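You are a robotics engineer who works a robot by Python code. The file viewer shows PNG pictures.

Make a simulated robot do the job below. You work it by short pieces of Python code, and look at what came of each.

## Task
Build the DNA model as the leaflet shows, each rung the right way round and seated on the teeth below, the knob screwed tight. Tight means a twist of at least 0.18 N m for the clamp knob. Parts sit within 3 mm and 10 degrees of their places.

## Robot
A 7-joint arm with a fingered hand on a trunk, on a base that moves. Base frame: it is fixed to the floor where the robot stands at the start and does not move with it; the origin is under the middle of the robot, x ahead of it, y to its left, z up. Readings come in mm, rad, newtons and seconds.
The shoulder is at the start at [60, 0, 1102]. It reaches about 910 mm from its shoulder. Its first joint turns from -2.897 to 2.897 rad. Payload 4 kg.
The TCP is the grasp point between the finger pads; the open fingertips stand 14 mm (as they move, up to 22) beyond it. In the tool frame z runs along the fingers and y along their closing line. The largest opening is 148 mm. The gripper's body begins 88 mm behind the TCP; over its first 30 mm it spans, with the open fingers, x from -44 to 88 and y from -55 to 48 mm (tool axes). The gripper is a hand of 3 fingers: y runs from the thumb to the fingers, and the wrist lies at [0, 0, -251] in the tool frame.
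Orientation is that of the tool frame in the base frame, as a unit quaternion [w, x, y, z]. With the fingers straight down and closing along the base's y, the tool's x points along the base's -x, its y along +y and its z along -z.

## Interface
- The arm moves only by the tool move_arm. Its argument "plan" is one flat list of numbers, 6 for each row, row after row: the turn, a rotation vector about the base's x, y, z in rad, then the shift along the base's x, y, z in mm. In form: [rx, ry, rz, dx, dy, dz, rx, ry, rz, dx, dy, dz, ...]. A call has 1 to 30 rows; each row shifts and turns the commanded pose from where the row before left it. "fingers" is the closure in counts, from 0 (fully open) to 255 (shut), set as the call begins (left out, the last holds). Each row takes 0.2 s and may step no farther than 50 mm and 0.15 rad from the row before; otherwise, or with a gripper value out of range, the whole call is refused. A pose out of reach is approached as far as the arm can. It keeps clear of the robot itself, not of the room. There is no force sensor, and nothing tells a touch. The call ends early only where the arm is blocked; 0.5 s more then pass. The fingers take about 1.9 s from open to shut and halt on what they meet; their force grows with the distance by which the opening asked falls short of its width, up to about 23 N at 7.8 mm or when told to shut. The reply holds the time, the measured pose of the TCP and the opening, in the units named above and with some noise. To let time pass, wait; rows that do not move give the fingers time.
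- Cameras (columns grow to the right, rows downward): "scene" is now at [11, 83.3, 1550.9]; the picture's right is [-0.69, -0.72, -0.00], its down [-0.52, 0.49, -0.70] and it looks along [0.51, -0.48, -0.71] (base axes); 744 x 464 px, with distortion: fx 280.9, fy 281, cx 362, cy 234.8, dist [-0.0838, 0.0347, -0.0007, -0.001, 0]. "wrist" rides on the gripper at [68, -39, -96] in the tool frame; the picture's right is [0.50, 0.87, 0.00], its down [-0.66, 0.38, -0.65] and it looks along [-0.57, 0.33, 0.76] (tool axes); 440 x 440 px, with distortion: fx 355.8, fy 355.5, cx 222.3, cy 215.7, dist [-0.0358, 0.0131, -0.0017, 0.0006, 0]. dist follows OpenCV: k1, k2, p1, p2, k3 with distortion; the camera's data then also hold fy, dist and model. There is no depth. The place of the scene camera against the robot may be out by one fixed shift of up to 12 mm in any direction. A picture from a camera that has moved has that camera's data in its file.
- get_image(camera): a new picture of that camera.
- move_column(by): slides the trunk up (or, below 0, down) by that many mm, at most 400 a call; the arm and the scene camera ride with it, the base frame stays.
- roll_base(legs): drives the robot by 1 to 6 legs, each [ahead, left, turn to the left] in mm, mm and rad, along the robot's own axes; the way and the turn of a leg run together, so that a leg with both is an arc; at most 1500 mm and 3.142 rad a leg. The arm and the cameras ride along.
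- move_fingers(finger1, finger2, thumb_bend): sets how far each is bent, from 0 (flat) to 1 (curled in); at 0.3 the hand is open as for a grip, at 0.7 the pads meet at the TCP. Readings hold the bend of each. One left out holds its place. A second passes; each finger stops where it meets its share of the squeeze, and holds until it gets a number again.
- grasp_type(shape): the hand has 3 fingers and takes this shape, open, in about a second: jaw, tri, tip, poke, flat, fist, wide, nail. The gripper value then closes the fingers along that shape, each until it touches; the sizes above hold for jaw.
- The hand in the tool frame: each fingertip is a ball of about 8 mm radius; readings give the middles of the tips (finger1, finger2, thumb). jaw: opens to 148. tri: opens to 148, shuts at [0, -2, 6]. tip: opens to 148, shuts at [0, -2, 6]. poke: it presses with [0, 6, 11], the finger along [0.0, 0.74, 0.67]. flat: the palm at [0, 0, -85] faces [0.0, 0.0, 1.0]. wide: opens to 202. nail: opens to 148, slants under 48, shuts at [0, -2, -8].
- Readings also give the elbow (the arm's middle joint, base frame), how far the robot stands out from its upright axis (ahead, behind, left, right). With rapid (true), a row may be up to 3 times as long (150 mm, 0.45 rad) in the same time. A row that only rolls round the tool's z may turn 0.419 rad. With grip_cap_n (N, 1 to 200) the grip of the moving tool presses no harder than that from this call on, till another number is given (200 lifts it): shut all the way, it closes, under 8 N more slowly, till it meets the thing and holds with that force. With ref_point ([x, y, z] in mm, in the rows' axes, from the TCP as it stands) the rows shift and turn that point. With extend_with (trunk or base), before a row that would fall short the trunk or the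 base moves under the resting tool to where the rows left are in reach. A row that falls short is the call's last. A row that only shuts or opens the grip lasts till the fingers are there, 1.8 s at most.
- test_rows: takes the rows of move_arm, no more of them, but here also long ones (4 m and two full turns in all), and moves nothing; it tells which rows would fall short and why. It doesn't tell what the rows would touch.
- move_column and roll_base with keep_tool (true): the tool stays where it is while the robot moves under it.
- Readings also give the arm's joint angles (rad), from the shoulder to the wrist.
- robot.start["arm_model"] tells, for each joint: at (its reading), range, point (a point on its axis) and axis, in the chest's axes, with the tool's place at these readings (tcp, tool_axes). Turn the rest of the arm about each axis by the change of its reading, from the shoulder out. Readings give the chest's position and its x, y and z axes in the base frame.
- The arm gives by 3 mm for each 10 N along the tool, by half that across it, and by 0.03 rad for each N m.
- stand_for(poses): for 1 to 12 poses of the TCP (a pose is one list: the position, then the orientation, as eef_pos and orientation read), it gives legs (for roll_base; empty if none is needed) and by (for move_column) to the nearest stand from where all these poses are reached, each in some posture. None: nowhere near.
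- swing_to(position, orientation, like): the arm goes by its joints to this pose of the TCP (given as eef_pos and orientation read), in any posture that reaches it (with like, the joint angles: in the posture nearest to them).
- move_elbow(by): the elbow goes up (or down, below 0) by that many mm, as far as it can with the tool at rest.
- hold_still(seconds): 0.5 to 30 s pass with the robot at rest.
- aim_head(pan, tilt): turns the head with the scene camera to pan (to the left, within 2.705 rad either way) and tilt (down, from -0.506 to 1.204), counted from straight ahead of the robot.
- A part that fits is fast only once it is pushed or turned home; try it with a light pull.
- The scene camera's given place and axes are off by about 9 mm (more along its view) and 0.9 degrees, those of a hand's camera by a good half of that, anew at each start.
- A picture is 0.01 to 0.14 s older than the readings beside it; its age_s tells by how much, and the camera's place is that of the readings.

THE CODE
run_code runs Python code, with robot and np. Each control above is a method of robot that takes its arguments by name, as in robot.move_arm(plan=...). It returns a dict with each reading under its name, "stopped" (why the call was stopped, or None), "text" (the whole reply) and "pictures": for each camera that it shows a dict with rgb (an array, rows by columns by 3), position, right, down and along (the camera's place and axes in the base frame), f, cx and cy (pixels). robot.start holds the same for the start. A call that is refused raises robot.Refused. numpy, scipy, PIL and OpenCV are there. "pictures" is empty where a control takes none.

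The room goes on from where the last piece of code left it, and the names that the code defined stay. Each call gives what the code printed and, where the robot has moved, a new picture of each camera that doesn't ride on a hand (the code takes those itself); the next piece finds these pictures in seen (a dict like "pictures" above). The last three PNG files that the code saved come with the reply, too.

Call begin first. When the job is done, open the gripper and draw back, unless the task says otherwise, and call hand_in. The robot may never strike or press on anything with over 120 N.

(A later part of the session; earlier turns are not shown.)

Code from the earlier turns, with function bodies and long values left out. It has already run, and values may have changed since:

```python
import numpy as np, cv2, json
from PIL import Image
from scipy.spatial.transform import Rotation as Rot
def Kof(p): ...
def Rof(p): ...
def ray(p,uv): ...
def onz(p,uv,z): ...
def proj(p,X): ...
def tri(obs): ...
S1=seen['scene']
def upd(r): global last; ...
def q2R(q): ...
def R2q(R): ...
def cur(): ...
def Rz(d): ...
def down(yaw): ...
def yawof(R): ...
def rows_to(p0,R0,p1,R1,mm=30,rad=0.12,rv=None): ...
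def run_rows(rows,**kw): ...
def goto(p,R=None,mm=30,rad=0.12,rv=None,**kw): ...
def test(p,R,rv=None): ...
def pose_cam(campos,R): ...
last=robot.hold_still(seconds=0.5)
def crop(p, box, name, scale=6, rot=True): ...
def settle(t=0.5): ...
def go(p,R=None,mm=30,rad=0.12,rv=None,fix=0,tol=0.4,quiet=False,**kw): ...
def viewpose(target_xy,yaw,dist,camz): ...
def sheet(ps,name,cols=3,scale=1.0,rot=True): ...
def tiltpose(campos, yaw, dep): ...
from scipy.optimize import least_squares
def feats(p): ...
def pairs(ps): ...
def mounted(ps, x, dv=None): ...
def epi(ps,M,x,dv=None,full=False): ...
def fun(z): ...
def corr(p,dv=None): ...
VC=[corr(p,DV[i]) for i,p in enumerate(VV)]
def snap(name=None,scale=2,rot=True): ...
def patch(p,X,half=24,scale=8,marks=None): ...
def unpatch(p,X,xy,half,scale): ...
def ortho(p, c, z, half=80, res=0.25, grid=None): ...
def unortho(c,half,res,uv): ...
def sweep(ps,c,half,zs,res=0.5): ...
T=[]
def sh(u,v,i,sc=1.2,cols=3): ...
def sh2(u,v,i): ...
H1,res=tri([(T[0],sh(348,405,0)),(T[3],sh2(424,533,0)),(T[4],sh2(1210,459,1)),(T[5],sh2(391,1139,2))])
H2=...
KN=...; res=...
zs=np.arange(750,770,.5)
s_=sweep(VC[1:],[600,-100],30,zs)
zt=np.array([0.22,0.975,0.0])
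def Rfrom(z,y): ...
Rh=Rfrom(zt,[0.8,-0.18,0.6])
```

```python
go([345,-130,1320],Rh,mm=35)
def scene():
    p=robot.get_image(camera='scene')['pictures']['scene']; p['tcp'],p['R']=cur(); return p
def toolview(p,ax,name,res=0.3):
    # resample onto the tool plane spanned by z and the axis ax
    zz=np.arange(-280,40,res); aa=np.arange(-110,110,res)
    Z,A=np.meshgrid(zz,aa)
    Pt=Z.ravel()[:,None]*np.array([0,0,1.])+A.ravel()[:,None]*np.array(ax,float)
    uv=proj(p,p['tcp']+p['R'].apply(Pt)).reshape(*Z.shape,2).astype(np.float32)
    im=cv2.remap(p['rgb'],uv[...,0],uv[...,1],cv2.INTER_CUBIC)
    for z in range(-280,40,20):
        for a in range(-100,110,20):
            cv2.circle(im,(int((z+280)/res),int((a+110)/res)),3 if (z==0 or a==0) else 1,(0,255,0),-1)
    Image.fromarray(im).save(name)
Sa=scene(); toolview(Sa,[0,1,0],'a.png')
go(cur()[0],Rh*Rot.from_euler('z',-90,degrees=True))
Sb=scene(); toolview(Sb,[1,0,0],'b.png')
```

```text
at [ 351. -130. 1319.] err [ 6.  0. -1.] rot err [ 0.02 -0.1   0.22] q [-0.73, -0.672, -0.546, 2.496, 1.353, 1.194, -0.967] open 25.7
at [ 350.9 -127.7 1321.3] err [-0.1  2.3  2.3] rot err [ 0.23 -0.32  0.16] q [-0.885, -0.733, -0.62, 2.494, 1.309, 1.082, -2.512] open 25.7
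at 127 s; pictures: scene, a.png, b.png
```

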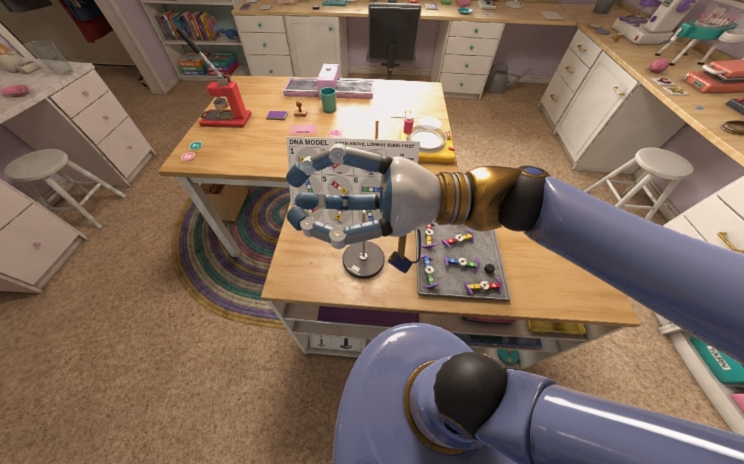

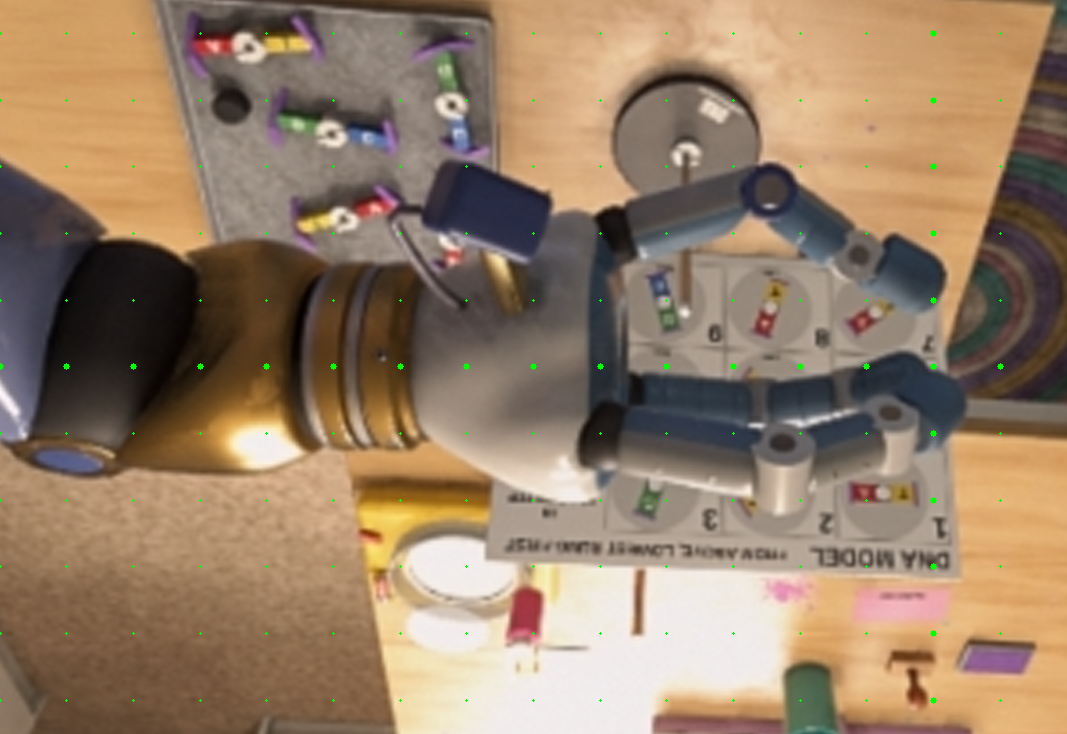

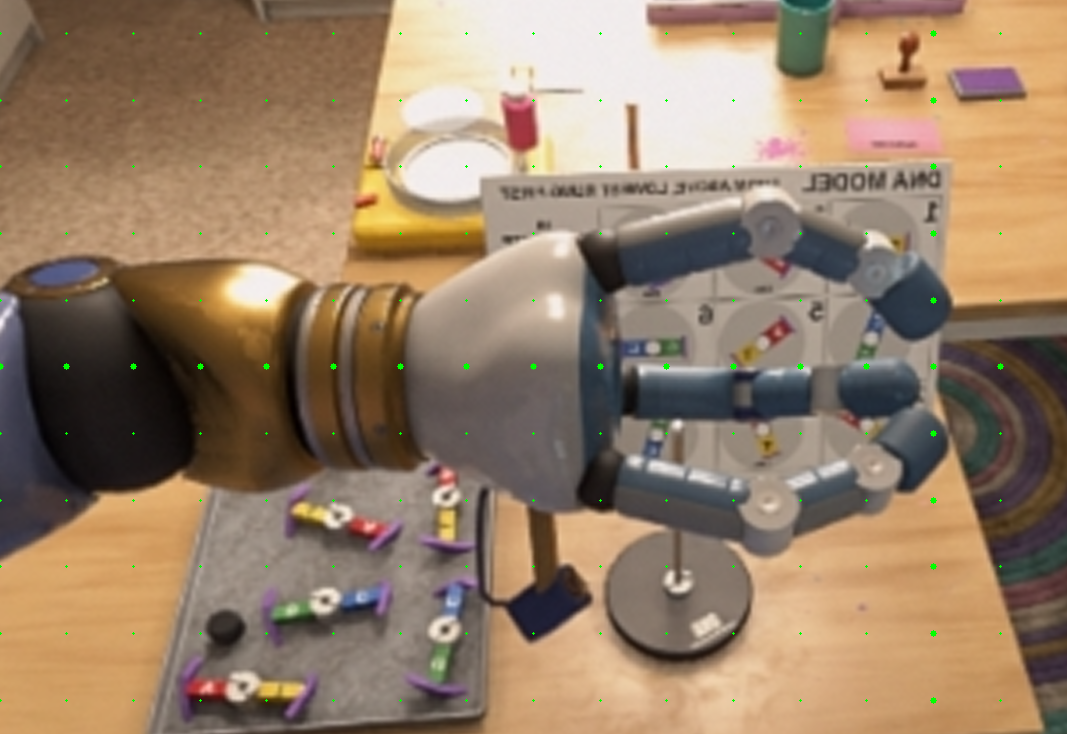

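```python
go([345,-130,1320],Rh)
go([420,-450,1150],down(-90),mm=35)
# table edge from wrist views
print([onz(VC[5],sh(u,v,4),763.5) for u,v in [(650,819),(1050,828)]])
print([onz(VC[1],sh(u,v,0),765) for u,v in [(38,281),(388,286)]])
print('leaf top', tri([(VC[0],(439-8/2,439-99/2)),(S1,(287,137))]),tri([(VC[0],(439-808/2,439-104/2)),(S1,(420,142))]))
# tray map
def orthorect(p,x0,x1,y0,y1,z,res):
    Y,X=np.meshgrid(np.arange(y1,y0,-res),np.arange(x1,x0,-res))
    uv=proj(p,np.c_[X.ravel(),Y.ravel(),np.full(X.size,z)]).reshape(*X.shape,2).astype(np.float32)
    im=cv2.remap(p['rgb'],uv[...,0],uv[...,1],cv2.INTER_CUBIC)
    for x in range(int(np.ceil(x0/50)*50),int(x1),50):
        for y in range(int(np.ceil(y0/50)*50),int(y1),50):
            c=(int((y1-y)/res),int((x1-x)/res)); cv2.circle(im,c,2,(0,255,255),-1)
            if x%100==0 and y%100==0: cv2.putText(im,f'{x},{y}',c,0,0.4,(0,255,255))
    return im
Image.fromarray(np.hstack([orthorect(T[i],320,880,-830,-360,783,0.6) for i in (0,2)])).save('a.png')
```

```text
at [ 343.6 -132.1 1318.6] err [-1.4 -2.1 -1.4] rot err [-0.15 -0.    0.23] q [-0.696, -0.688, -0.536, 2.505, 1.337, 1.213, -0.953] open 25.7
at [ 421.9 -452.3 1150.4] err [ 1.9 -2.3  0.4] rot err [ 0.   -0.32 -0.  ] q [-0.319, -0.134, -0.501, 1.92, -0.063, 1.335, -0.38] open 25.7
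[array([ 387.89, -375.84,  763.5 ]), array([523.31,  70.54, 763.5 ])]
[array([772.89, -40.37, 765.  ]), array([ 657.38, -440.97,  765.  ])]
leaf top (array([ 873.04,  -95.59, 1041.57]), [array([ 0.6, -0.7]), array([ 0.2, -0.2])]) (array([ 793.18, -478.84, 1024.8 ]), [array([-2.6, -4.7]), array([-0.9, -1.6])])
at 135 s; pictures: scene, a.png
```

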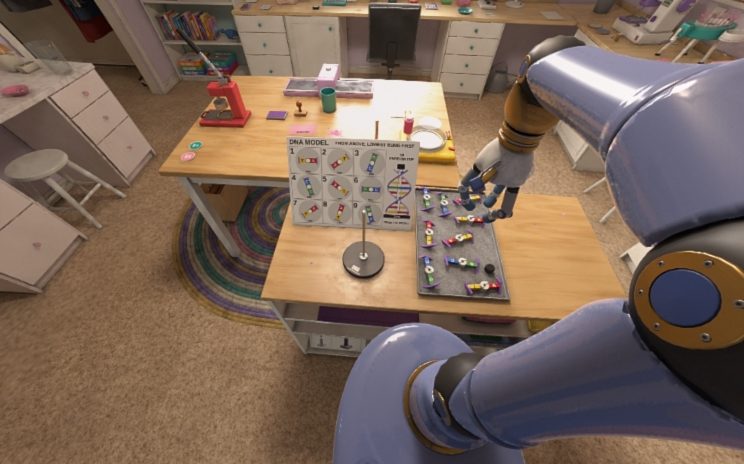

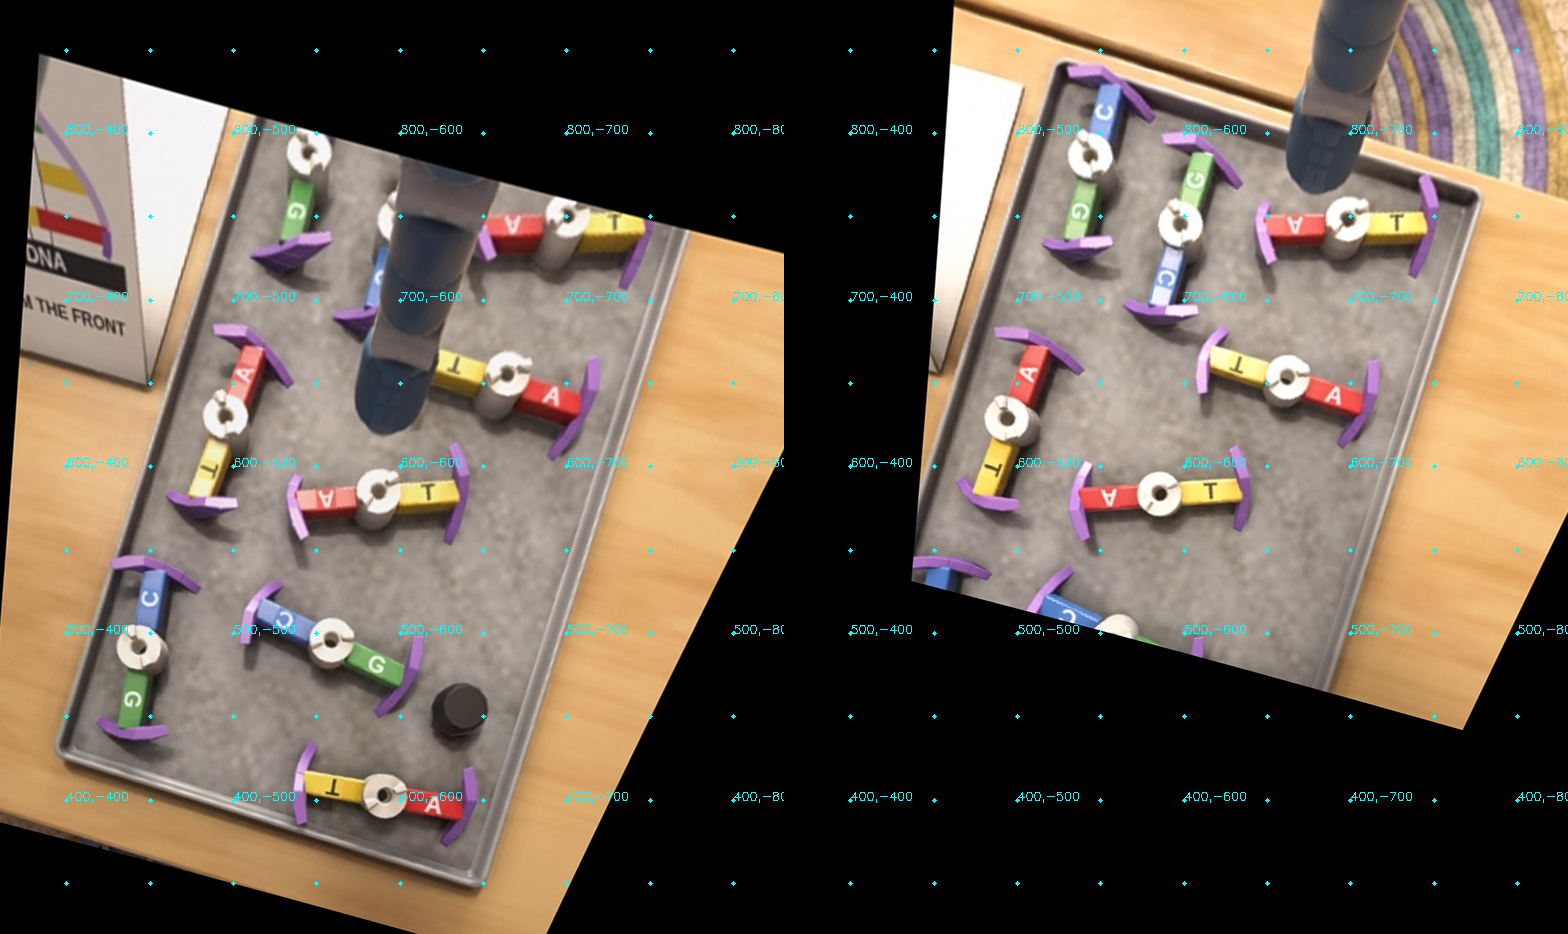

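```python
r=upd(robot.roll_base(legs=[[0,0,-0.076],[0,-115,0]])); print(r['text'])
x,y,h=last['robot x, y, heading']; u=x*0.957-y*0.29; print('u',u,'gap',480.3-u-261)
r=upd(robot.roll_base(legs=[[float(186-u),0,0]])); print(r['text'])
x,y,h=last['robot x, y, heading']; u=x*0.957-y*0.29; print('u',u,'gap',480.3-u-261)
```

```text
t: 136.8
eef_pos: [376.0, -586.9, 1150.6]
orientation: [0.002, 0.733, 0.68, 0.001]
opening: 25.7
shape: jaw
bend: [0.63, 0.63, 0.63]
fingertips: [[18.1, 11.1, 4.9], [-19.6, 10.5, 6.1], [-0.2, -20.8, 6.1]]
joint angles: [-0.319, -0.134, -0.501, 1.92, -0.063, 1.335, -0.38]
elbow: [85.5, -444.8, 1439.1]
trunk travel left (down, up): [-537.0, 53.0]
robot x, y, heading: [41.8, -408.9, -0.288]
stands out: [423.0, 322.0, 330.0, 306.0]
chest position: [40.6, -409.4, 1102.2]
chest axes: [[0.9577, -0.2878, 0.0], [0.2878, 0.9577, -0.0009], [0.0003, 0.0009, 1.0]]
head pan, tilt: [-0.002, 0.949]
u 158.5836 gap 60.71640000000002
t: 137.9
eef_pos: [402.5, -594.1, 1151.1]
orientation: [0.002, 0.733, 0.68, 0.002]
opening: 25.7
shape: jaw
bend: [0.63, 0.63, 0.63]
fingertips: [[18.1, 11.1, 4.9], [-19.6, 10.5, 6.1], [-0.2, -20.8, 6.1]]
joint angles: [-0.319, -0.134, -0.501, 1.92, -0.063, 1.335, -0.38]
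elbow: [110.0, -452.8, 1441.7]
trunk travel left (down, up): [-537.0, 53.0]
robot x, y, heading: [66.0, -414.6, -0.29]
stands out: [423.0, 330.0, 329.0, 306.0]
chest position: [66.9, -416.0, 1101.1]
chest axes: [[0.9577, -0.2879, -0.0004], [0.2879, 0.9577, 0.0001], [0.0004, -0.0002, 1.0]]
head pan, tilt: [-0.002, 0.949]
u 183.396 gap 35.903999999999996
at 138 s; pictures: scene
```

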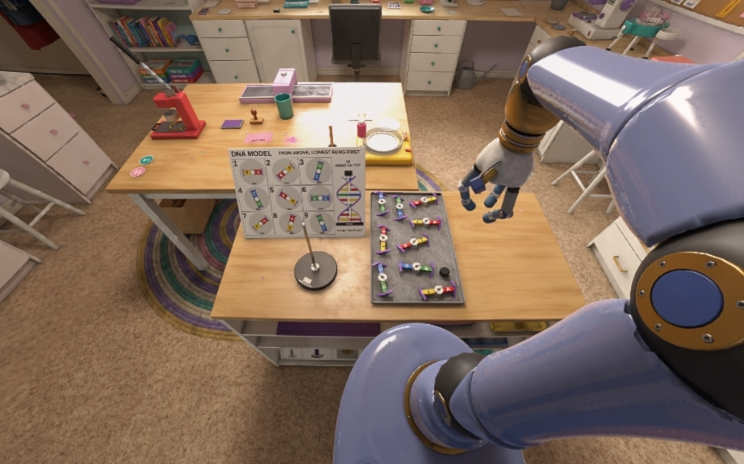

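```python
go([480,-560,960],down(-90),mm=35)
p0,R0=cur(); cmd=np.zeros(3)
for d in [(0.5,0,0)]*5+[(-0.5,0,0)]*5+[(0,0.5,0)]*4+[(0,-0.5,0)]*4+[(0,0,-2)]*5+[(0,0,2)]*3:
    r=upd(robot.move_arm(plan=[0,0,0,*d])); a=np.array(r['eef_pos'])-p0; settle(); cmd+=d
    p,R=cur(); print(cmd,a,p-p0,np.degrees((R*R0.inv()).as_rotvec()),last['chest position'])
```

```text
at [ 477.9 -561.7  960.3] err [-2.1 -1.7  0.3] rot err [-0.08 -0.08 -0.  ] q [-0.312, 0.288, -0.417, 2.101, 0.162, 0.78, -0.499] open 25.7
[0.5 0.  0. ] [ 0.8  0.3 -0.1] [0.8 0.2 0. ] [0. 0. 0.] [67.2, -416.2, 1101.1]
[1. 0. 0.] [ 1.9  1.  -0.5] [ 1.9  1.  -0.5] [0. 0. 0.] [67.2, -416.3, 1101.1]
[1.5 0.  0. ] [ 3.   0.1 -1.6] [ 2.9  0.1 -1.6] [0. 0. 0.] [67.2, -416.2, 1101.1]
[2. 0. 0.] [ 5.2 -1.  -1.1] [ 4.7 -0.9 -1. ] [0. 0. 0.] [67.2, -416.2, 1101.1]
[2.5 0.  0. ] [ 4.8 -0.9 -1. ] [ 4.8 -0.9 -1. ] [0. 0. 0.] [67.2, -416.2, 1101.1]
[2. 0. 0.] [2.9 0.2 0. ] [ 3.1  0.2 -0.1] [0. 0. 0.] [67.2, -416.2, 1101.1]
[1.5 0.  0. ] [ 2.6 -0.4 -2.1] [ 2.5 -0.4 -2. ] [0. 0. 0.] [67.2, -416.2, 1101.1]
[1. 0. 0.] [3.  1.9 0.2] [3.1 1.8 0.2] [0. 0. 0.] [67.2, -416.2, 1101.1]
[0.5 0.  0. ] [3.1 1.8 0.2] [3.1 1.9 0.2] [0. 0. 0.] [67.2, -416.2, 1101.1]
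[0. 0. 0.] [ 0.8 -0.2 -0.2] [ 0.9 -0.2 -0.2] [0. 0. 0.] [67.2, -416.2, 1101.1]
[0.  0.5 0. ] [1.8 0.5 0.4] [1.9 0.4 0.4] [0. 0. 0.] [67.2, -416.3, 1101.1]
[0. 1. 0.] [1.9 0.4 0.3] [1.9 0.5 0.1] [0. 0. 0.] [67.2, -416.2, 1101.1]
[0.  1.5 0. ] [ 1.9  2.9 -0.8] [ 1.9  2.9 -0.8] [0.   0.   0.08] [67.2, -416.3, 1101.1]
[0. 2. 0.] [1.8 3.7 0.1] [1.7 3.6 0.1] [-0.    0.16  0.16] [67.2, -416.3, 1101.1]
[0.  1.5 0. ] [1.7 3.6 0.1] [1.7 3.6 0.1] [-0.    0.16  0.16] [67.2, -416.2, 1101.1]
[0. 1. 0.] [ 1.9  2.  -1. ] [ 1.8  2.1 -1. ] [-0.    0.16  0.16] [67.2, -416.2, 1101.1]
[0.  0.5 0. ] [ 1.9  2.1 -1. ] [ 1.9  2.1 -1. ] [-0.    0.16  0.16] [67.2, -416.2, 1101.1]
[0. 0. 0.] [ 2.5  0.2 -1.1] [ 2.5  0.3 -1. ] [-0.    0.16  0.16] [67.2, -416.2, 1101.1]
[ 0.  0. -2.] [ 1.9  1.  -3.5] [ 1.9  1.  -3.5] [-0.    0.16  0.16] [67.2, -416.2, 1101.1]
[ 0.  0. -4.] [ 2.2  0.6 -5.5] [ 2.1  0.6 -5.4] [-0.    0.16  0.16] [67.2, -416.2, 1101.1]
[ 0.  0. -6.] [ 2.9 -0.2 -6. ] [ 2.9 -0.2 -6. ] [-0.    0.16  0.16] [67.2, -416.2, 1101.1]
[ 0.  0. -8.] [ 1.7  0.8 -7.8] [ 1.6  0.8 -7.7] [-0.    0.16  0.16] [67.2, -416.2, 1101.1]
[  0.   0. -10.] [  2.3   1.7 -10.7] [  2.1   1.8 -10.6] [-0.08  0.08 -0.  ] [67.2, -416.2, 1101.1]
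[ 0.  0. -8.] [ 1.4  1.6 -9.2] [ 1.6  1.6 -9.3] [-0.08  0.08 -0.  ] [67.2, -416.2, 1101.1]
[ 0.  0. -6.] [ 1.9  1.1 -5.5] [ 2.1  1.  -5.6] [-0.08  0.08 -0.  ] [67.2, -416.2, 1101.1]
[ 0.  0. -4.] [ 1.2  1.2 -6.2] [ 1.2  1.2 -6.2] [-0.08  0.08 -0.  ] [67.2, -416.2, 1101.1]
at 165 s; pictures: scene
```

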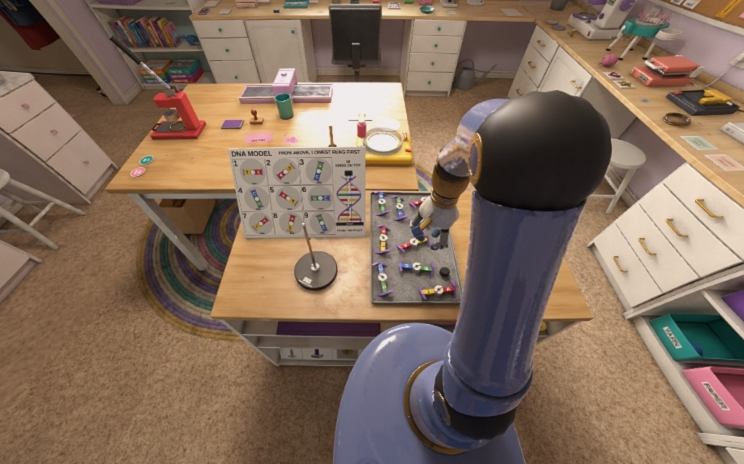

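```python
def imshift(pa,pb,X,half=50):
    # where does a floor patch appear, measured minus predicted (mm on plane)
    a=cv2.cvtColor(ortho(pa,X,X[2],half,0.25),cv2.COLOR_RGB2GRAY).astype(np.float32)
    b=cv2.cvtColor(ortho(pb,X,X[2],half,0.25),cv2.COLOR_RGB2GRAY).astype(np.float32)
    w=np.eye(2,3,dtype=np.float32)
    try: cc,w=cv2.findTransformECC(a,b,w,cv2.MOTION_TRANSLATION,(3,100,1e-6),None,5)
    except cv2.error: return np.array([np.nan]*2)
    return np.array([-w[1,2],-w[0,2]])*0.25
go([480,-560,900],down(-90),mm=35)
A=snap('a.png'); p0,R0=cur(); cmd=np.zeros(3)
Xf=onz(A,(222,100),780); print(Xf)
for d in [(0,0,0)]*2+[(0.01,0,0)]*3+[(0.3,0,0)]*6+[(-0.3,0,0)]*6:
    r=upd(robot.move_arm(plan=[0,0,0,*d])); settle(); cmd+=d
    p,R=cur(); print(cmd,p-p0,imshift(A,snap(),Xf,25),last['joint angles'])
for by in [-2,-2,-5,-10,19]:
    r=upd(robot.move_column(by=by)); settle()
    p,R=cur(); print(by,p-p0,imshift(A,snap(),Xf,25),last['joint angles'],last['chest position'])
```

```text
at [ 481.4 -559.9  901.9] err [1.4 0.1 1.9] rot err [0.32 0.   0.16] q [-0.25, 0.422, -0.351, 2.135, 0.253, 0.625, -0.574] open 25.7
[ 486.67 -567.89  780.  ]
[0. 0. 0.] [0. 0. 0.] [0.07 0.01] [-0.25, 0.422, -0.351, 2.135, 0.253, 0.625, -0.574]
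[0. 0. 0.] [0. 0. 0.] [0.07 0.01] [-0.25, 0.422, -0.351, 2.135, 0.253, 0.625, -0.574]
[0.01 0.   0.  ] [0. 0. 0.] [ 0.09 -0.  ] [-0.25, 0.422, -0.351, 2.135, 0.253, 0.625, -0.574]
[0.02 0.   0.  ] [0. 0. 0.] [ 0.07 -0.01] [-0.25, 0.422, -0.351, 2.135, 0.253, 0.625, -0.574]
[0.03 0.   0.  ] [0. 0. 0.] [0.07 0.  ] [-0.25, 0.422, -0.351, 2.135, 0.253, 0.625, -0.574]
[0.33 0.   0.  ] [ 0.8 -0.9  0.2] [-0.05 -0.68] [-0.248, 0.424, -0.351, 2.135, 0.255, 0.625, -0.578]
[0.63 0.   0.  ] [ 0.8 -1.   0.2] [-0.05 -0.67] [-0.248, 0.424, -0.351, 2.135, 0.255, 0.625, -0.578]
[0.93 0.   0.  ] [ 0.6 -2.4 -0.3] [-0.81 -0.67] [-0.246, 0.426, -0.351, 2.131, 0.255, 0.625, -0.578]
[1.23 0.   0.  ] [ 1.4  0.2 -0.3] [ 1.31 -1.47] [-0.25, 0.426, -0.349, 2.131, 0.255, 0.625, -0.574]
[1.53 0.   0.  ] [ 1.4  0.2 -0.3] [ 1.29 -1.47] [-0.248, 0.426, -0.349, 2.131, 0.255, 0.625, -0.574]
[1.83 0.   0.  ] [ 1.4  0.2 -0.3] [ 1.28 -1.48] [-0.248, 0.426, -0.349, 2.131, 0.255, 0.625, -0.574]
[1.53 0.   0.  ] [ 0.  -0.8  0.6] [ 0.53 -1.7 ] [-0.246, 0.428, -0.349, 2.131, 0.255, 0.625, -0.578]
[1.23 0.   0.  ] [ 0.  -0.8  0.6] [ 0.53 -1.72] [-0.246, 0.428, -0.349, 2.131, 0.255, 0.625, -0.578]
[0.93 0.   0.  ] [ 0.  -0.8  0.6] [ 0.54 -1.72] [-0.246, 0.428, -0.349, 2.131, 0.255, 0.625, -0.578]
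[0.63 0.   0.  ] [-0.4 -0.2  0.7] [ 0.57 -0.3 ] [-0.248, 0.424, -0.351, 2.133, 0.253, 0.625, -0.576]
[0.33 0.   0.  ] [-0.5 -0.2  0.7] [ 0.59 -0.3 ] [-0.248, 0.424, -0.351, 2.133, 0.253, 0.625, -0.576]
[0.03 0.   0.  ] [-0.6 -1.4 -1.1] [-0.22 -2.09] [-0.248, 0.422, -0.351, 2.136, 0.253, 0.623, -0.576]
-2 [-0.8 -0.3 -1.1] [ 0.41 -0.78] [-0.276, 0.428, -0.384, 2.136, 0.278, 0.627, -0.599] [66.2, -416.7, 1100.4]
-2 [-1.4 -1.  -4.3] [-1.37 -0.43] [-0.274, 0.433, -0.38, 2.136, 0.281, 0.621, -0.6] [66.2, -416.7, 1100.4]
-5 [-1.3 -0.1 -8.9] [ 1.39 -1.74] [-0.278, 0.426, -0.386, 2.135, 0.278, 0.628, -0.597] [66.1, -415.4, 1092.8]
-10 [ -0.5   0.6 -19.3] [-0.38  0.08] [-0.274, 0.429, -0.382, 2.135, 0.279, 0.625, -0.599] [66.5, -415.5, 1085.0]
19 [-1.2 -1.4  1.1] [-0.33 -1.08] [-0.276, 0.424, -0.384, 2.138, 0.276, 0.628, -0.599] [67.6, -417.4, 1101.2]
at 187 s; pictures: scene, a.png
```

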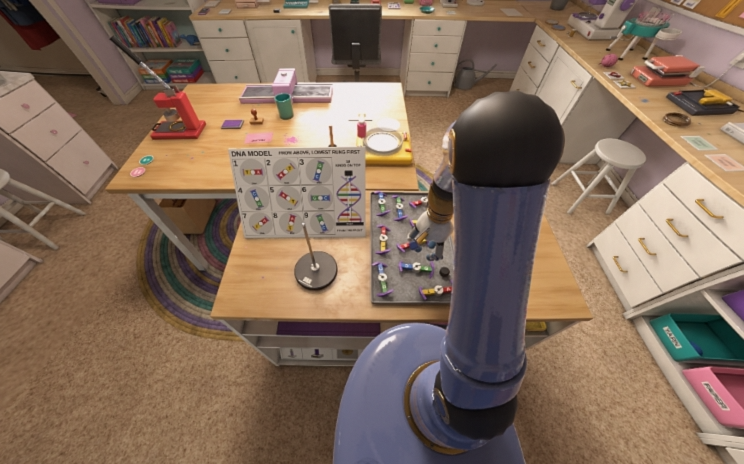

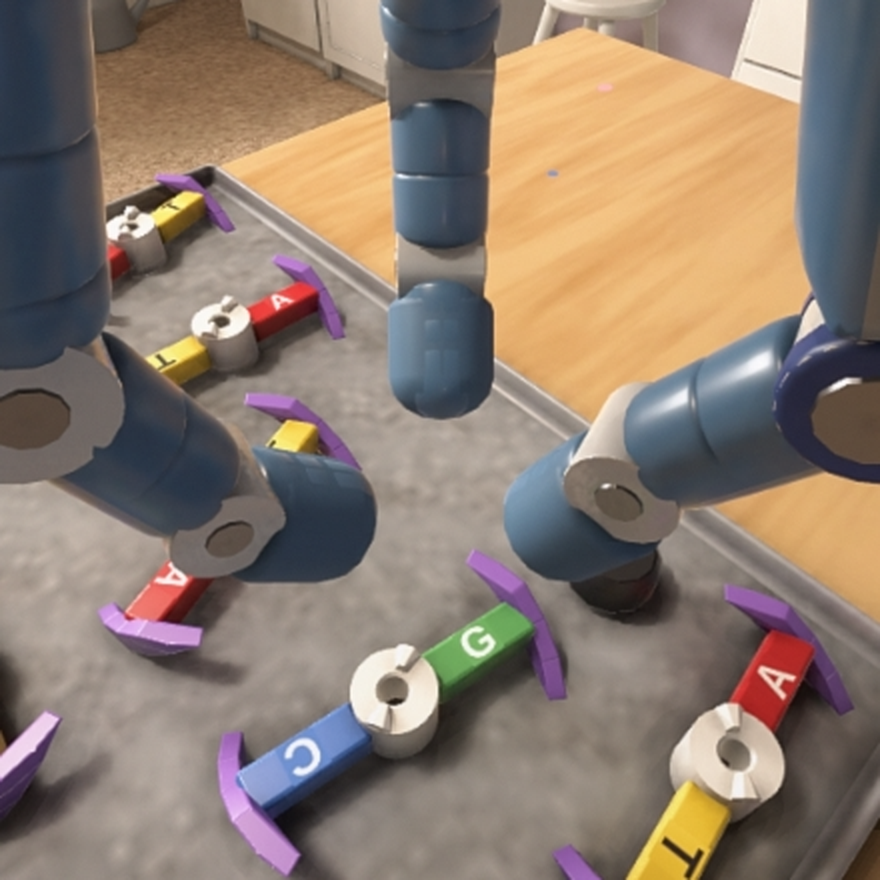

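```python
A=snap(); p0,R0=cur(); cmd=np.zeros(3)
def rawshift(A,B,X,half=25):
    C=dict(A); C['rgb']=B['rgb']; return -imshift(A,C,X,half)
Xf=onz(A,(242,95),780); print(Xf)
for d in [(0.3,0,0)]*6+[(-0.3,0,0)]*6+[(0,0.3,0)]*5+[(0,-0.3,0)]*5+[(5,0,0),(-5,0,0),(0,5,0),(0,-5,0),(0,0,20),(0,0,-20),(0,0,-20),(0,0,20)]:
    r=upd(robot.move_arm(plan=[0,0,0,*d])); settle(); cmd+=d
    B=snap(); p,R=cur(); print(cmd,'read',p-p0,'cam',B['position']-A['position'],'true',rawshift(A,B,Xf,22) if abs(cmd[2])<1 else '')
```

```text
[ 494.3  -561.18  780.  ]
[0.3 0.  0. ] read [0. 0. 0.] cam [-0.  0. -0.] true [-0.02  0.01]
[0.6 0.  0. ] read [ 0.1  0.  -0.1] cam [ 1.5  -0.19  0.3 ] true [ 1.18 -0.47]
[0.9 0.  0. ] read [ 0.3  0.1 -0.5] cam [ 1.7  -0.09 -0.1 ] true [ 1.29 -0.26]
[1.2 0.  0. ] read [ 1.6  0.6 -1.3] cam [ 2.29 -0.5  -0.3 ] true [ 2.21 -0.4 ]
[1.5 0.  0. ] read [1.1 0.9 0.3] cam [ 3.1 -0.2  0.1] true [2.83 0.39]
[1.8 0.  0. ] read [1.  0.9 0.3] cam [ 3.  -0.2  0.1] true [2.81 0.4 ]
[1.5 0.  0. ] read [ 2.  -0.1 -0.1] cam [ 1.9 -1.4 -0. ] true [ 2.51 -0.49]
[1.2 0.  0. ] read [ 2.  -0.1 -0.1] cam [ 1.9 -1.4 -0. ] true [ 2.51 -0.5 ]
[0.9 0.  0. ] read [2.  0.5 0. ] cam [ 2.3 -0.3 -0.9] true [ 1.6 -0.1]
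[0.6 0.  0. ] read [2.  0.4 0. ] cam [ 2.3 -0.3 -0.9] true [ 1.6  -0.11]
[0.3 0.  0. ] read [ 0.3  0.  -0.6] cam [ 1.9  -0.71  0.2 ] true [ 0.66 -0.95]
[-0.  0.  0.] read [ 0.3  0.  -0.6] cam [ 1.9  -0.71  0.2 ] true [ 0.67 -0.94]
[-0.   0.3  0. ] read [ 0.3  0.  -0.6] cam [ 1.9  -0.71  0.2 ] true [ 0.67 -0.92]
[-0.   0.6  0. ] read [ 0.4  0.3 -0.2] cam [ 1.09 -0.7   0.2 ] true [ 0.77 -0.1 ]
[-0.   0.9  0. ] read [-0.9  1.4 -0.9] cam [-1.4   0.81  0.9 ] true [-0.33  0.93]
[-0.   1.2  0. ] read [-0.9  1.4 -0.9] cam [-1.4   0.81  0.9 ] true [-0.34  0.93]
[-0.   1.5  0. ] read [-0.9  1.4 -0.9] cam [-1.4   0.81  0.9 ] true [-0.34  0.93]
[-0.   1.2  0. ] read [-0.9  1.4 -0.9] cam [-1.4   0.81  0.9 ] true [-0.33  0.93]
[-0.   0.9  0. ] read [ 0.1  0.9 -1.2] cam [ 1.59  1.01 -0.6 ] true [0.65 0.75]
[-0.   0.6  0. ] read [-0.2  1.   0.5] cam [0.51 0.2  0.6 ] true [0.93 0.55]
[-0.   0.3  0. ] read [-0.1  1.   0.2] cam [0.61 0.3  0.3 ] true [0.97 0.66]
[-0. -0.  0.] read [ 1.7  0.6 -2. ] cam [ 2.5 -0.2 -0.3] true [1.67 0.13]
[ 5. -0.  0.] read [ 5.9  0.9 -1.4] cam [7.1  0.99 0.2 ] true [6.43 0.89]
[ 0. -0.  0.] read [ 1.   1.2 -0.9] cam [ 2.5   1.51 -1.3 ] true [1.77 0.86]
[0. 5. 0.] read [-0.1  5.7 -2.2] cam [ 1.09  5.01 -0.7 ] true [0.74 6.15]
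[0. 0. 0.] read [ 0.9  1.6 -1.2] cam [ 1.8  1.3 -0.8] true [0.84 0.72]
[ 0.  0. 20.] read [ 0.8  0.1 18.5] cam [ 1.49  0.5  18.9 ] true 
[0. 0. 0.] read [ 0.5 -0.1 -0.1] cam [ 1.41 -0.19  0.5 ] true [ 1.59 -1.13]
[  0.   0. -20.] read [  1.4  -1.3 -20.6] cam [  1.6  -1.2 -20.7] true 
[0. 0. 0.] read [-0.5  0.5  0.9] cam [0.7 0.5 1.8] true [ 1.33 -0.61]
at 216 s; pictures: scene
```

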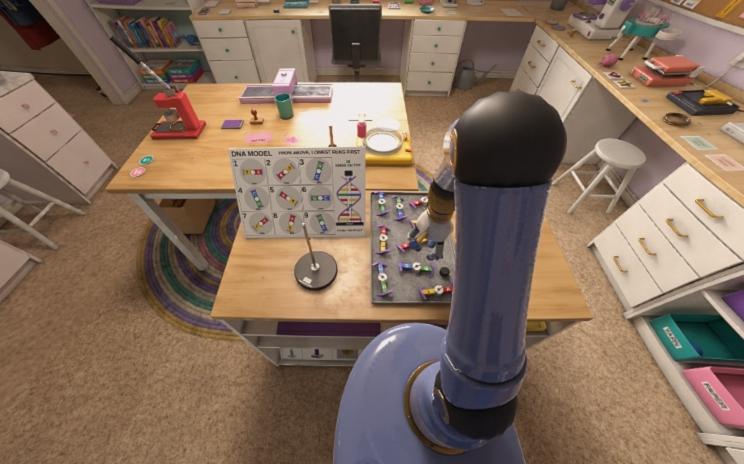

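```python
upd(robot.move_arm(plan=[0]*6,fingers=0))
C=[]
for yaw,d,cz in [(-120,85,925),(-75,85,925),(-30,85,925),(15,85,925)]:
    P,R=viewpose([583,-586],yaw,d,cz); print(P)
    go(P,R,mm=25); C.append(snap())
sheet(C,'a.png',2,1.7)
```

```text
[ 582.87 -579.39  829.  ]
at [ 584.2 -578.5  827.9] err [ 1.33  0.89 -1.1 ] rot err [-0.1  -0.06  0.  ] q [-0.284, 0.813, -0.401, 1.74, 0.466, 0.681, -0.14] open 147.7
[ 578.23 -581.42  829.  ]
at [ 576.5 -584.   827.5] err [-1.73 -2.58 -1.5 ] rot err [ 0.07  0.09 -0.05] q [-0.15, 0.777, -0.234, 1.754, 0.272, 0.644, -0.792] open 147.7
[ 576.39 -586.13  829.  ]
at [ 577.4 -583.4  829.6] err [1.01 2.73 0.6 ] rot err [0.03 0.11 0.34] q [0.007, 0.759, -0.03, 1.756, 0.035, 0.628, -1.401] open 147.7
[ 578.42 -590.77  829.  ]
at [ 577.6 -593.1  827.6] err [-0.82 -2.33 -1.4 ] rot err [ 0.16 -0.33 -0.05] q [0.162, 0.773, 0.152, 1.744, -0.175, 0.635, -2.033] open 147.7
at 226 s; pictures: scene, a.png
```

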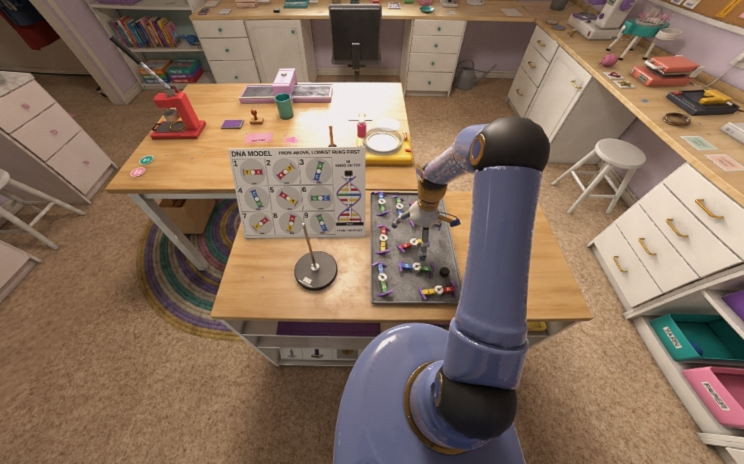

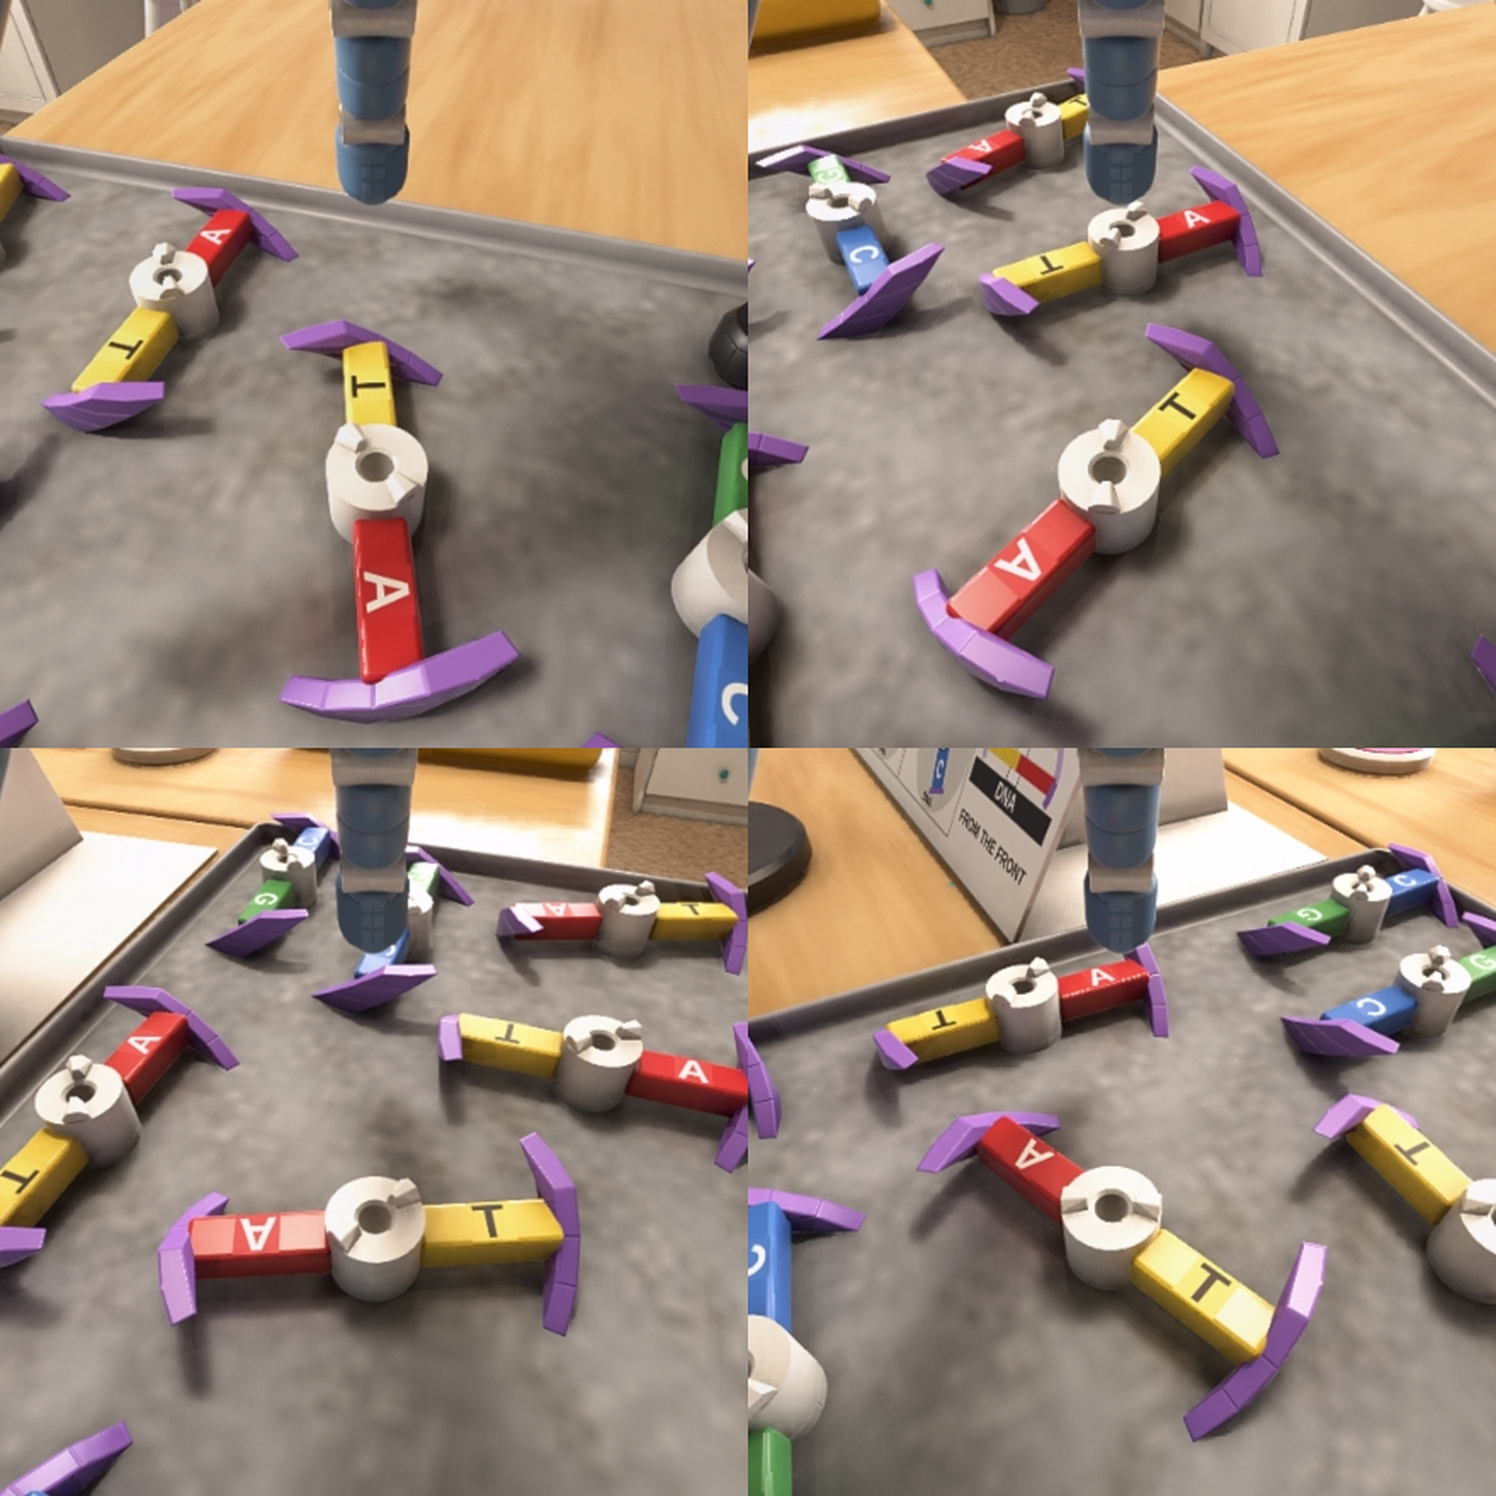

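```python
from scipy.spatial import ConvexHull
from scipy.ndimage import map_coordinates
PAR=dict(Rh=13.,Hh=11.,Rb=4.7,bw=6.3,bh=5.8,Ri=47.3,Ro=52.5,al=26.,k=0.6,t=6.5,zc=11.)
def bb_sections(P):
    # backbone stations: angle, zlo, zhi
    out=[]
    for a in np.linspace(-P['al'],P['al'],5):
        zc=P['k']*a; lo=np.clip(zc-P['t'],-P['zc'],P['zc']-0.5); hi=np.clip(zc+P['t'],-P['zc']+0.5,P['zc'])
        out.append((a,lo,hi))
    return out
def pieces(P):
    L=[]
    a=np.linspace(0,2*np.pi,40,endpoint=False)
    L.append(np.array([[P['Rh']*np.cos(x),P['Rh']*np.sin(x),z] for x in a for z in(-P['Hh'],P['Hh'])]))
    for s in(1,-1):
        S=np.array([s,s,1.])
        L.append(np.array([[x,y,z] for x in(11,P['Ri']) for y in(-P['bw'],P['bw']) for z in(-P['bh'],P['bh'])])*S)
        st=bb_sections(P)
        for i in range(len(st)-1):
            L.append(np.array([[r*np.cos(np.radians(a)),r*np.sin(np.radians(a)),z] for a,lo,hi in st[i:i+2] for r in(P['Ri'],P['Ro']) for z in(lo,hi)])*S)
        Rt=Rz(36).as_matrix()
        L.append(np.array([[r,y*r/13,z] for r in(6,13) for y,z in((-3.8,P['Hh']),(3.8,P['Hh']),(-1.5,P['Hh']+4),(1.5,P['Hh']+4))])@Rt.T*S)
    return L
def hulls(L): return [ConvexHull(v,qhull_options='QJ').equations for v in L]
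def visible(pts,cam,HS,eps=0.25):
    vis=np.ones(len(pts),bool); d=cam-pts
    for E in HS:
        num=-(pts@E[:,:3].T+E[:,3]+eps); den=d@E[:,:3].T
        with np.errstate(divide='ignore',invalid='ignore'): t=num/den
        t0=np.where(den<0,t,0).max(1).clip(0); t1=np.where(den>0,t,1).min(1).clip(None,1)
        vis&=~(t0<t1)
    return vis
def seg(a,b,n):
    s=(np.arange(n)+.5)/n; a=np.array(a,float);b=np.array(b,float)
    return a+s[:,None]*(b-a),np.tile((b-a)/np.linalg.norm(b-a),(n,1))
def circ(r,z,n):
    a=np.linspace(0,2*np.pi,n,endpoint=False); return np.c_[r*np.cos(a),r*np.sin(a),np.full(n,z)],np.c_[-np.sin(a),np.cos(a),0*a]
def edges(P,cam,cam0,bb=True):
    E=[];tag=[]
    def add(e,t): E.append(e); tag.extend([t]*len(e[0]))
    add(circ(P['Rh'],P['Hh'],72),'top'); add(circ(P['Rb'],P['Hh'],30),'bore'); add(circ(P['Rh'],-P['Hh'],50),'bot')
    a0=np.arctan2(cam[1],cam[0]); da=np.arccos(P['Rh']/np.hypot(cam[0],cam[1]))
    for a in(a0+da,a0-da):
        c=P['Rh']*np.array([np.cos(a),np.sin(a)]); add(seg([*c,-P['Hh']],[*c,P['Hh']],10),'side')
    sy=np.sign(cam0[1])
    for s in(1,-1):
        # silhouette edges of the bar only
        if abs(cam0[1])>P['bw']+3: ez=[(-sy,1),(sy,-1)]
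        else: ez=[(1,1),(-1,1)]
        for y,z in ez: add(seg([s*15,y*P['bw'],z*P['bh']],[s*45,y*P['bw'],z*P['bh']],20),'bar')
        if bb:
            st=bb_sections(P); S=np.array([s,s,1.])
            def pt(i,r,j): a=np.radians(st[i][0]); return np.array([r*np.cos(a),r*np.sin(a),st[i][j]])*S
            for i in range(len(st)-1):
                for r in(P['Ri'],P['Ro']):
                    for j in(1,2): add(seg(pt(i,r,j),pt(i+1,r,j),7),'bb')
            add(seg(pt(0,P['Ri'],1),pt(0,P['Ro'],1),4),'bb'); add(seg(pt(-1,P['Ri'],2),pt(-1,P['Ro'],2),4),'bb')
    return np.vstack([e[0] for e in E]),np.vstack([e[1] for e in E]),np.array(tag)
def draw(p,t,R,P,scale=3,box=None,bb=True,extra=None):
    cam=R.inv().apply(p['position']-t); X,Tn,tag=edges(P,cam,cam,bb); v=visible(X,cam,hulls(pieces(P)))
    uv=proj(p,t+R.apply(X[v])); im=cv2.resize(p['rgb'],None,fx=scale,fy=scale,interpolation=cv2.INTER_CUBIC)
    for u in uv: cv2.circle(im,tuple(np.round((u+.5)*scale-.5).astype(int).tolist()),1,(0,255,0),-1)
    if extra is not None:
        for u in proj(p,extra): cv2.circle(im,tuple(np.round((u+.5)*scale-.5).astype(int).tolist()),1,(255,0,0),-1)
    return im
def sh3(u,v,i): return sh(u,v,i,1.7,2)
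Hc,res=tri([(C[0],sh3(374,464,0)),(C[1],sh3(1108,467,1)),(C[2],sh3(375,1216,2)),(C[3],sh3(1112,1206,3))]); print(Hc,res)
pts={'T hi in':[(0,283,346),(1,1147,337),(2,521,1140),(3,1304,1244)],'T hi out':[(0,286,333),(1,1152,324),(2,536,1133),(3,1327,1247)],
'T lo in':[(0,437,385),(1,1261,457),(2,546,1328),(3,1185,1420)],'T lo out':[(0,441,374),(1,1279,453),(2,565,1335),(3,1196,1440)],
'T knee out':[(0,343,320),(1,1212,341),(2,575,1186)],
'A hi in':[(0,503,631),(1,1053,670),(2,194,1317),(3,921,1159)],'A hi out':[(0,521,653),(1,1048,697),(2,172,1325)],
'A lo in':[(0,289,677),(1,937,570),(2,228,1201),(3,1058,1127)]}
for k,l in pts.items():
    X,res=tri([(C[i],sh3(u,v,i)) for i,u,v in l]); d=X-Hc; print(k,X,'r',np.hypot(*d[:2]).round(1),'az',np.degrees(np.arctan2(d[1],d[0])).round(1),'z',d[2].round(1),np.abs(res).max())
```

```text
[ 581.63 -584.92  787.82] [array([-0. ,  0.9]), array([ 0.5, -2.7]), array([-1.8,  0.6]), array([-0.1,  1.2])]
T hi in [ 607.49 -626.42  786.98] r 48.9 az -58.1 z -0.8 1.8
T hi out [ 608.24 -630.49  789.06] r 52.8 az -59.7 z 1.2 2.1
T lo in [ 561.16 -629.18  766.48] r 48.8 az -114.8 z -21.3 2.3
T lo out [ 559.12 -633.9   766.58] r 53.9 az -114.7 z -21.2 1.7
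T knee out [ 590.71 -637.25  788.49] r 53.1 az -80.2 z 0.7 2.0
A hi in [ 554.61 -542.91  791.37] r 50.0 az 122.8 z 3.6 4.5
A hi out [ 552.48 -539.27  788.88] r 54.2 az 122.6 z 1.1 4.1
A lo in [ 601.   -540.63  766.36] r 48.3 az 66.4 z -21.5 3.0
at 226 s; pictures: none, as the robot has not moved
```

```python
PAR=dict(Rh=13.,Hh=11.,Rb=4.7,bw=6.5,bh=5.8,Ri=48.3,Ro=53.3,al=28.5,k=0.611,t=7.,zc=11.)
def bb_sections(P):
    out=[]; kn=(P['zc']-P['t'])/P['k']; m=(kn+P['al'])/2
    for a in [-P['al'],-m,-kn,kn,m,P['al']]:
        zc=P['k']*a; lo=np.clip(zc-P['t'],-P['zc'],P['zc']-0.2); hi=np.clip(zc+P['t'],-P['zc']+0.2,P['zc'])
        out.append((a,lo,hi))
    return out
def search(p,Xw,Tw,rng,minmag=5.):
    img=cv2.GaussianBlur(p['rgb'].astype(np.float32),(0,0),0.6)
    uv=proj(p,Xw); d=proj(p,Xw+0.2*Tw)-uv; d/=np.linalg.norm(d,axis=1,keepdims=True)+1e-12; nn=np.c_[-d[:,1],d[:,0]]
    s=np.arange(-rng-1,rng+1.01,0.25); prof=0
    for o in(-.7,0,.7):
        Q=uv[:,None]+nn[:,None]*s[None,:,None]+o*d[:,None]
        prof=prof+np.stack([map_coordinates(img[...,c],[Q[...,1],Q[...,0]],order=1,mode='nearest') for c in range(3)],-1)/3
    g=np.linalg.norm(prof[:,4:]-prof[:,:-4],axis=-1); ss=s[2:-2]
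    pk=np.zeros_like(g,bool); pk[:,1:-1]=(g[:,1:-1]>=g[:,:-2])&(g[:,1:-1]>g[:,2:])
    sc=np.where(pk,g*np.exp(-0.5*(ss/(rng*0.7))**2),0); j=sc.argmax(1).clip(2,len(ss)-3); i=np.arange(len(j))
    a,b,c=g[i,j-2],g[i,j],g[i,j+2]; off=np.clip(0.5*(a-c)/(a-2*b+c-1e-9),-1,1)*0.5
    ok=(sc.max(1)>0)&(b>minmag)&(uv>3).all(1)&(uv<436).all(1)
    if 'mask' in p: ok&=p['mask'][uv[:,1].clip(0,439).astype(int),uv[:,0].clip(0,439).astype(int)]==0
    return uv+nn*(ss[j]+off)[:,None],nn,ok,b
def silh(X,cam,HS,tag):
    return visible(X,cam,HS)
def fit_rung(p,t,R,P=None,rngs=(8,5,3,2,1.5),prior=None,bb=True,info=False):
    # prior: sigmas (rx,ry,rz in deg; x,y,z mm) about the initial pose, world axes
    P=P or PAR; HS=hulls(pieces(P)); t=np.array(t,float); x=np.zeros(6)
    sg=np.array(prior if prior is not None else [10,10,30,30,30,30],float)
    def pose(x): return t+x[3:],Rot.from_rotvec(np.radians(x[:3]))*R
    for rng in rngs:
        t1,R1=pose(x); cam=R1.inv().apply(p['position']-t1)
        X,Tn,tag=edges(P,cam,cam,bb); v=visible(X,cam,HS); X,Tn,tag=X[v],Tn[v],tag[v]
        q,nn,ok,mag=search(p,t1+R1.apply(X),R1.apply(Tn),rng); X,q,nn,tag=X[ok],q[ok],nn[ok],tag[ok]
        w=np.where(tag=='bb',0.6,1.0); sc=max(0.3,rng/5)
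        def f(x):
            t1,R1=pose(x); e=((proj(p,t1+R1.apply(X))-q)*nn).sum(1)/sc
            return np.r_[w*np.sign(e)*np.sqrt(np.log1p(e**2))*0.7,x/sg]
        o=least_squares(f,x); x=o.x
    t1,R1=pose(x); e=((proj(p,t1+R1.apply(X))-q)*nn).sum(1)
    if info: print(' fit n',len(e),'med',np.median(abs(e)).round(2),'inl',(abs(e)<0.6).mean().round(2))
    return t1,R1
def eul(R): return R.as_euler('ZYX',degrees=True)
poses=[fit_rung(p,Hc-[0,0,11],Rz(-86.5),info=True) for p in C]
for t,R in poses: print(t,eul(R))
names=['Hh','Rb','bw','bh','Ri','Ro','al','t','zc']
for it in range(4):
    HS=hulls(pieces(PAR)); data=[]
    for p,(t,R) in zip(C,poses):
        cam=R.inv().apply(p['position']-t); X,Tn,tag=edges(PAR,cam,cam); v=np.where(visible(X,cam,HS))[0]
        q,nn,ok,mag=search(p,t+R.apply(X[v]),R.apply(Tn[v]),2); data.append((cam,v[ok],q[ok],nn[ok]))
    def f(z):
        P=dict(PAR); P.update(dict(zip(names,z[:len(names)]))); out=[]
        for i,(p,(t,R),(cam,v,q,nn)) in enumerate(zip(C,poses,data)):
            x=z[len(names)+6*i:][:6]; X=edges(P,cam,cam)[0][v]
            out.append(((proj(p,t+x[3:]+(Rot.from_rotvec(np.radians(x[:3]))*R).apply(X))-q)*nn).sum(1))
        return np.concatenate(out)
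    o=least_squares(f,np.r_[[PAR[k] for k in names],np.zeros(24)],loss='cauchy',f_scale=0.3)
    PAR.update(dict(zip(names,map(float,o.x[:len(names)]))))
    poses=[(t+x[3:],Rot.from_rotvec(np.radians(x[:3]))*R) for (t,R),x in zip(poses,o.x[len(names):].reshape(4,6))]
    print({k:round(v,2) for k,v in PAR.items()},np.median(abs(o.fun)))
for t,R in poses: print(t,eul(R))
sheet([draw(p,t,R,PAR)[0:800,250:1100] for p,(t,R) in zip(C,poses)],'a.png',2,0.9)
```

```text
fit n 381 med 0.37 inl 0.64
 fit n 358 med 0.3 inl 0.66
 fit n 335 med 0.33 inl 0.66
 fit n 389 med 0.37 inl 0.63
[ 581.47 -583.31  778.46] [-86.41  -0.42  -0.24]
[ 583.17 -586.89  774.79] [-86.67  -0.82   0.32]
[ 582.95 -583.91  774.27] [-86.58   0.09   0.63]
[ 581.71 -584.32  775.86] [-85.85   1.23   0.56]
{'Rh': 13.0, 'Hh': 10.93, 'Rb': 4.94, 'bw': 6.86, 'bh': 4.8, 'Ri': 48.65, 'Ro': 54.38, 'al': 28.45, 'k': 0.61, 't': 6.78, 'zc': 10.97} 0.22853446218993353
{'Rh': 13.0, 'Hh': 10.82, 'Rb': 5.15, 'bw': 6.91, 'bh': 4.63, 'Ri': 48.66, 'Ro': 54.59, 'al': 28.5, 'k': 0.61, 't': 6.77, 'zc': 10.88} 0.23686411605258428
{'Rh': 13.0, 'Hh': 10.79, 'Rb': 5.29, 'bw': 6.92, 'bh': 4.61, 'Ri': 48.72, 'Ro': 54.66, 'al': 28.5, 'k': 0.61, 't': 6.78, 'zc': 10.83} 0.21966996624620172
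{'Rh': 13.0, 'Hh': 10.79, 'Rb': 5.32, 'bw': 6.92, 'bh': 4.61, 'Ri': 48.73, 'Ro': 54.66, 'al': 28.49, 'k': 0.61, 't': 6.79, 'zc': 10.82} 0.21215443642177367
[ 581.21 -585.06  776.16] [-86.23   0.24   0.07]
[ 583.03 -586.69  775.24] [-86.35  -0.01   0.  ]
[ 582.71 -584.    774.73] [-86.59  -0.17  -0.15]
[ 581.87 -584.14  775.55] [-86.41  -0.19  -0.23]
at 226 s; pictures: a.png
```

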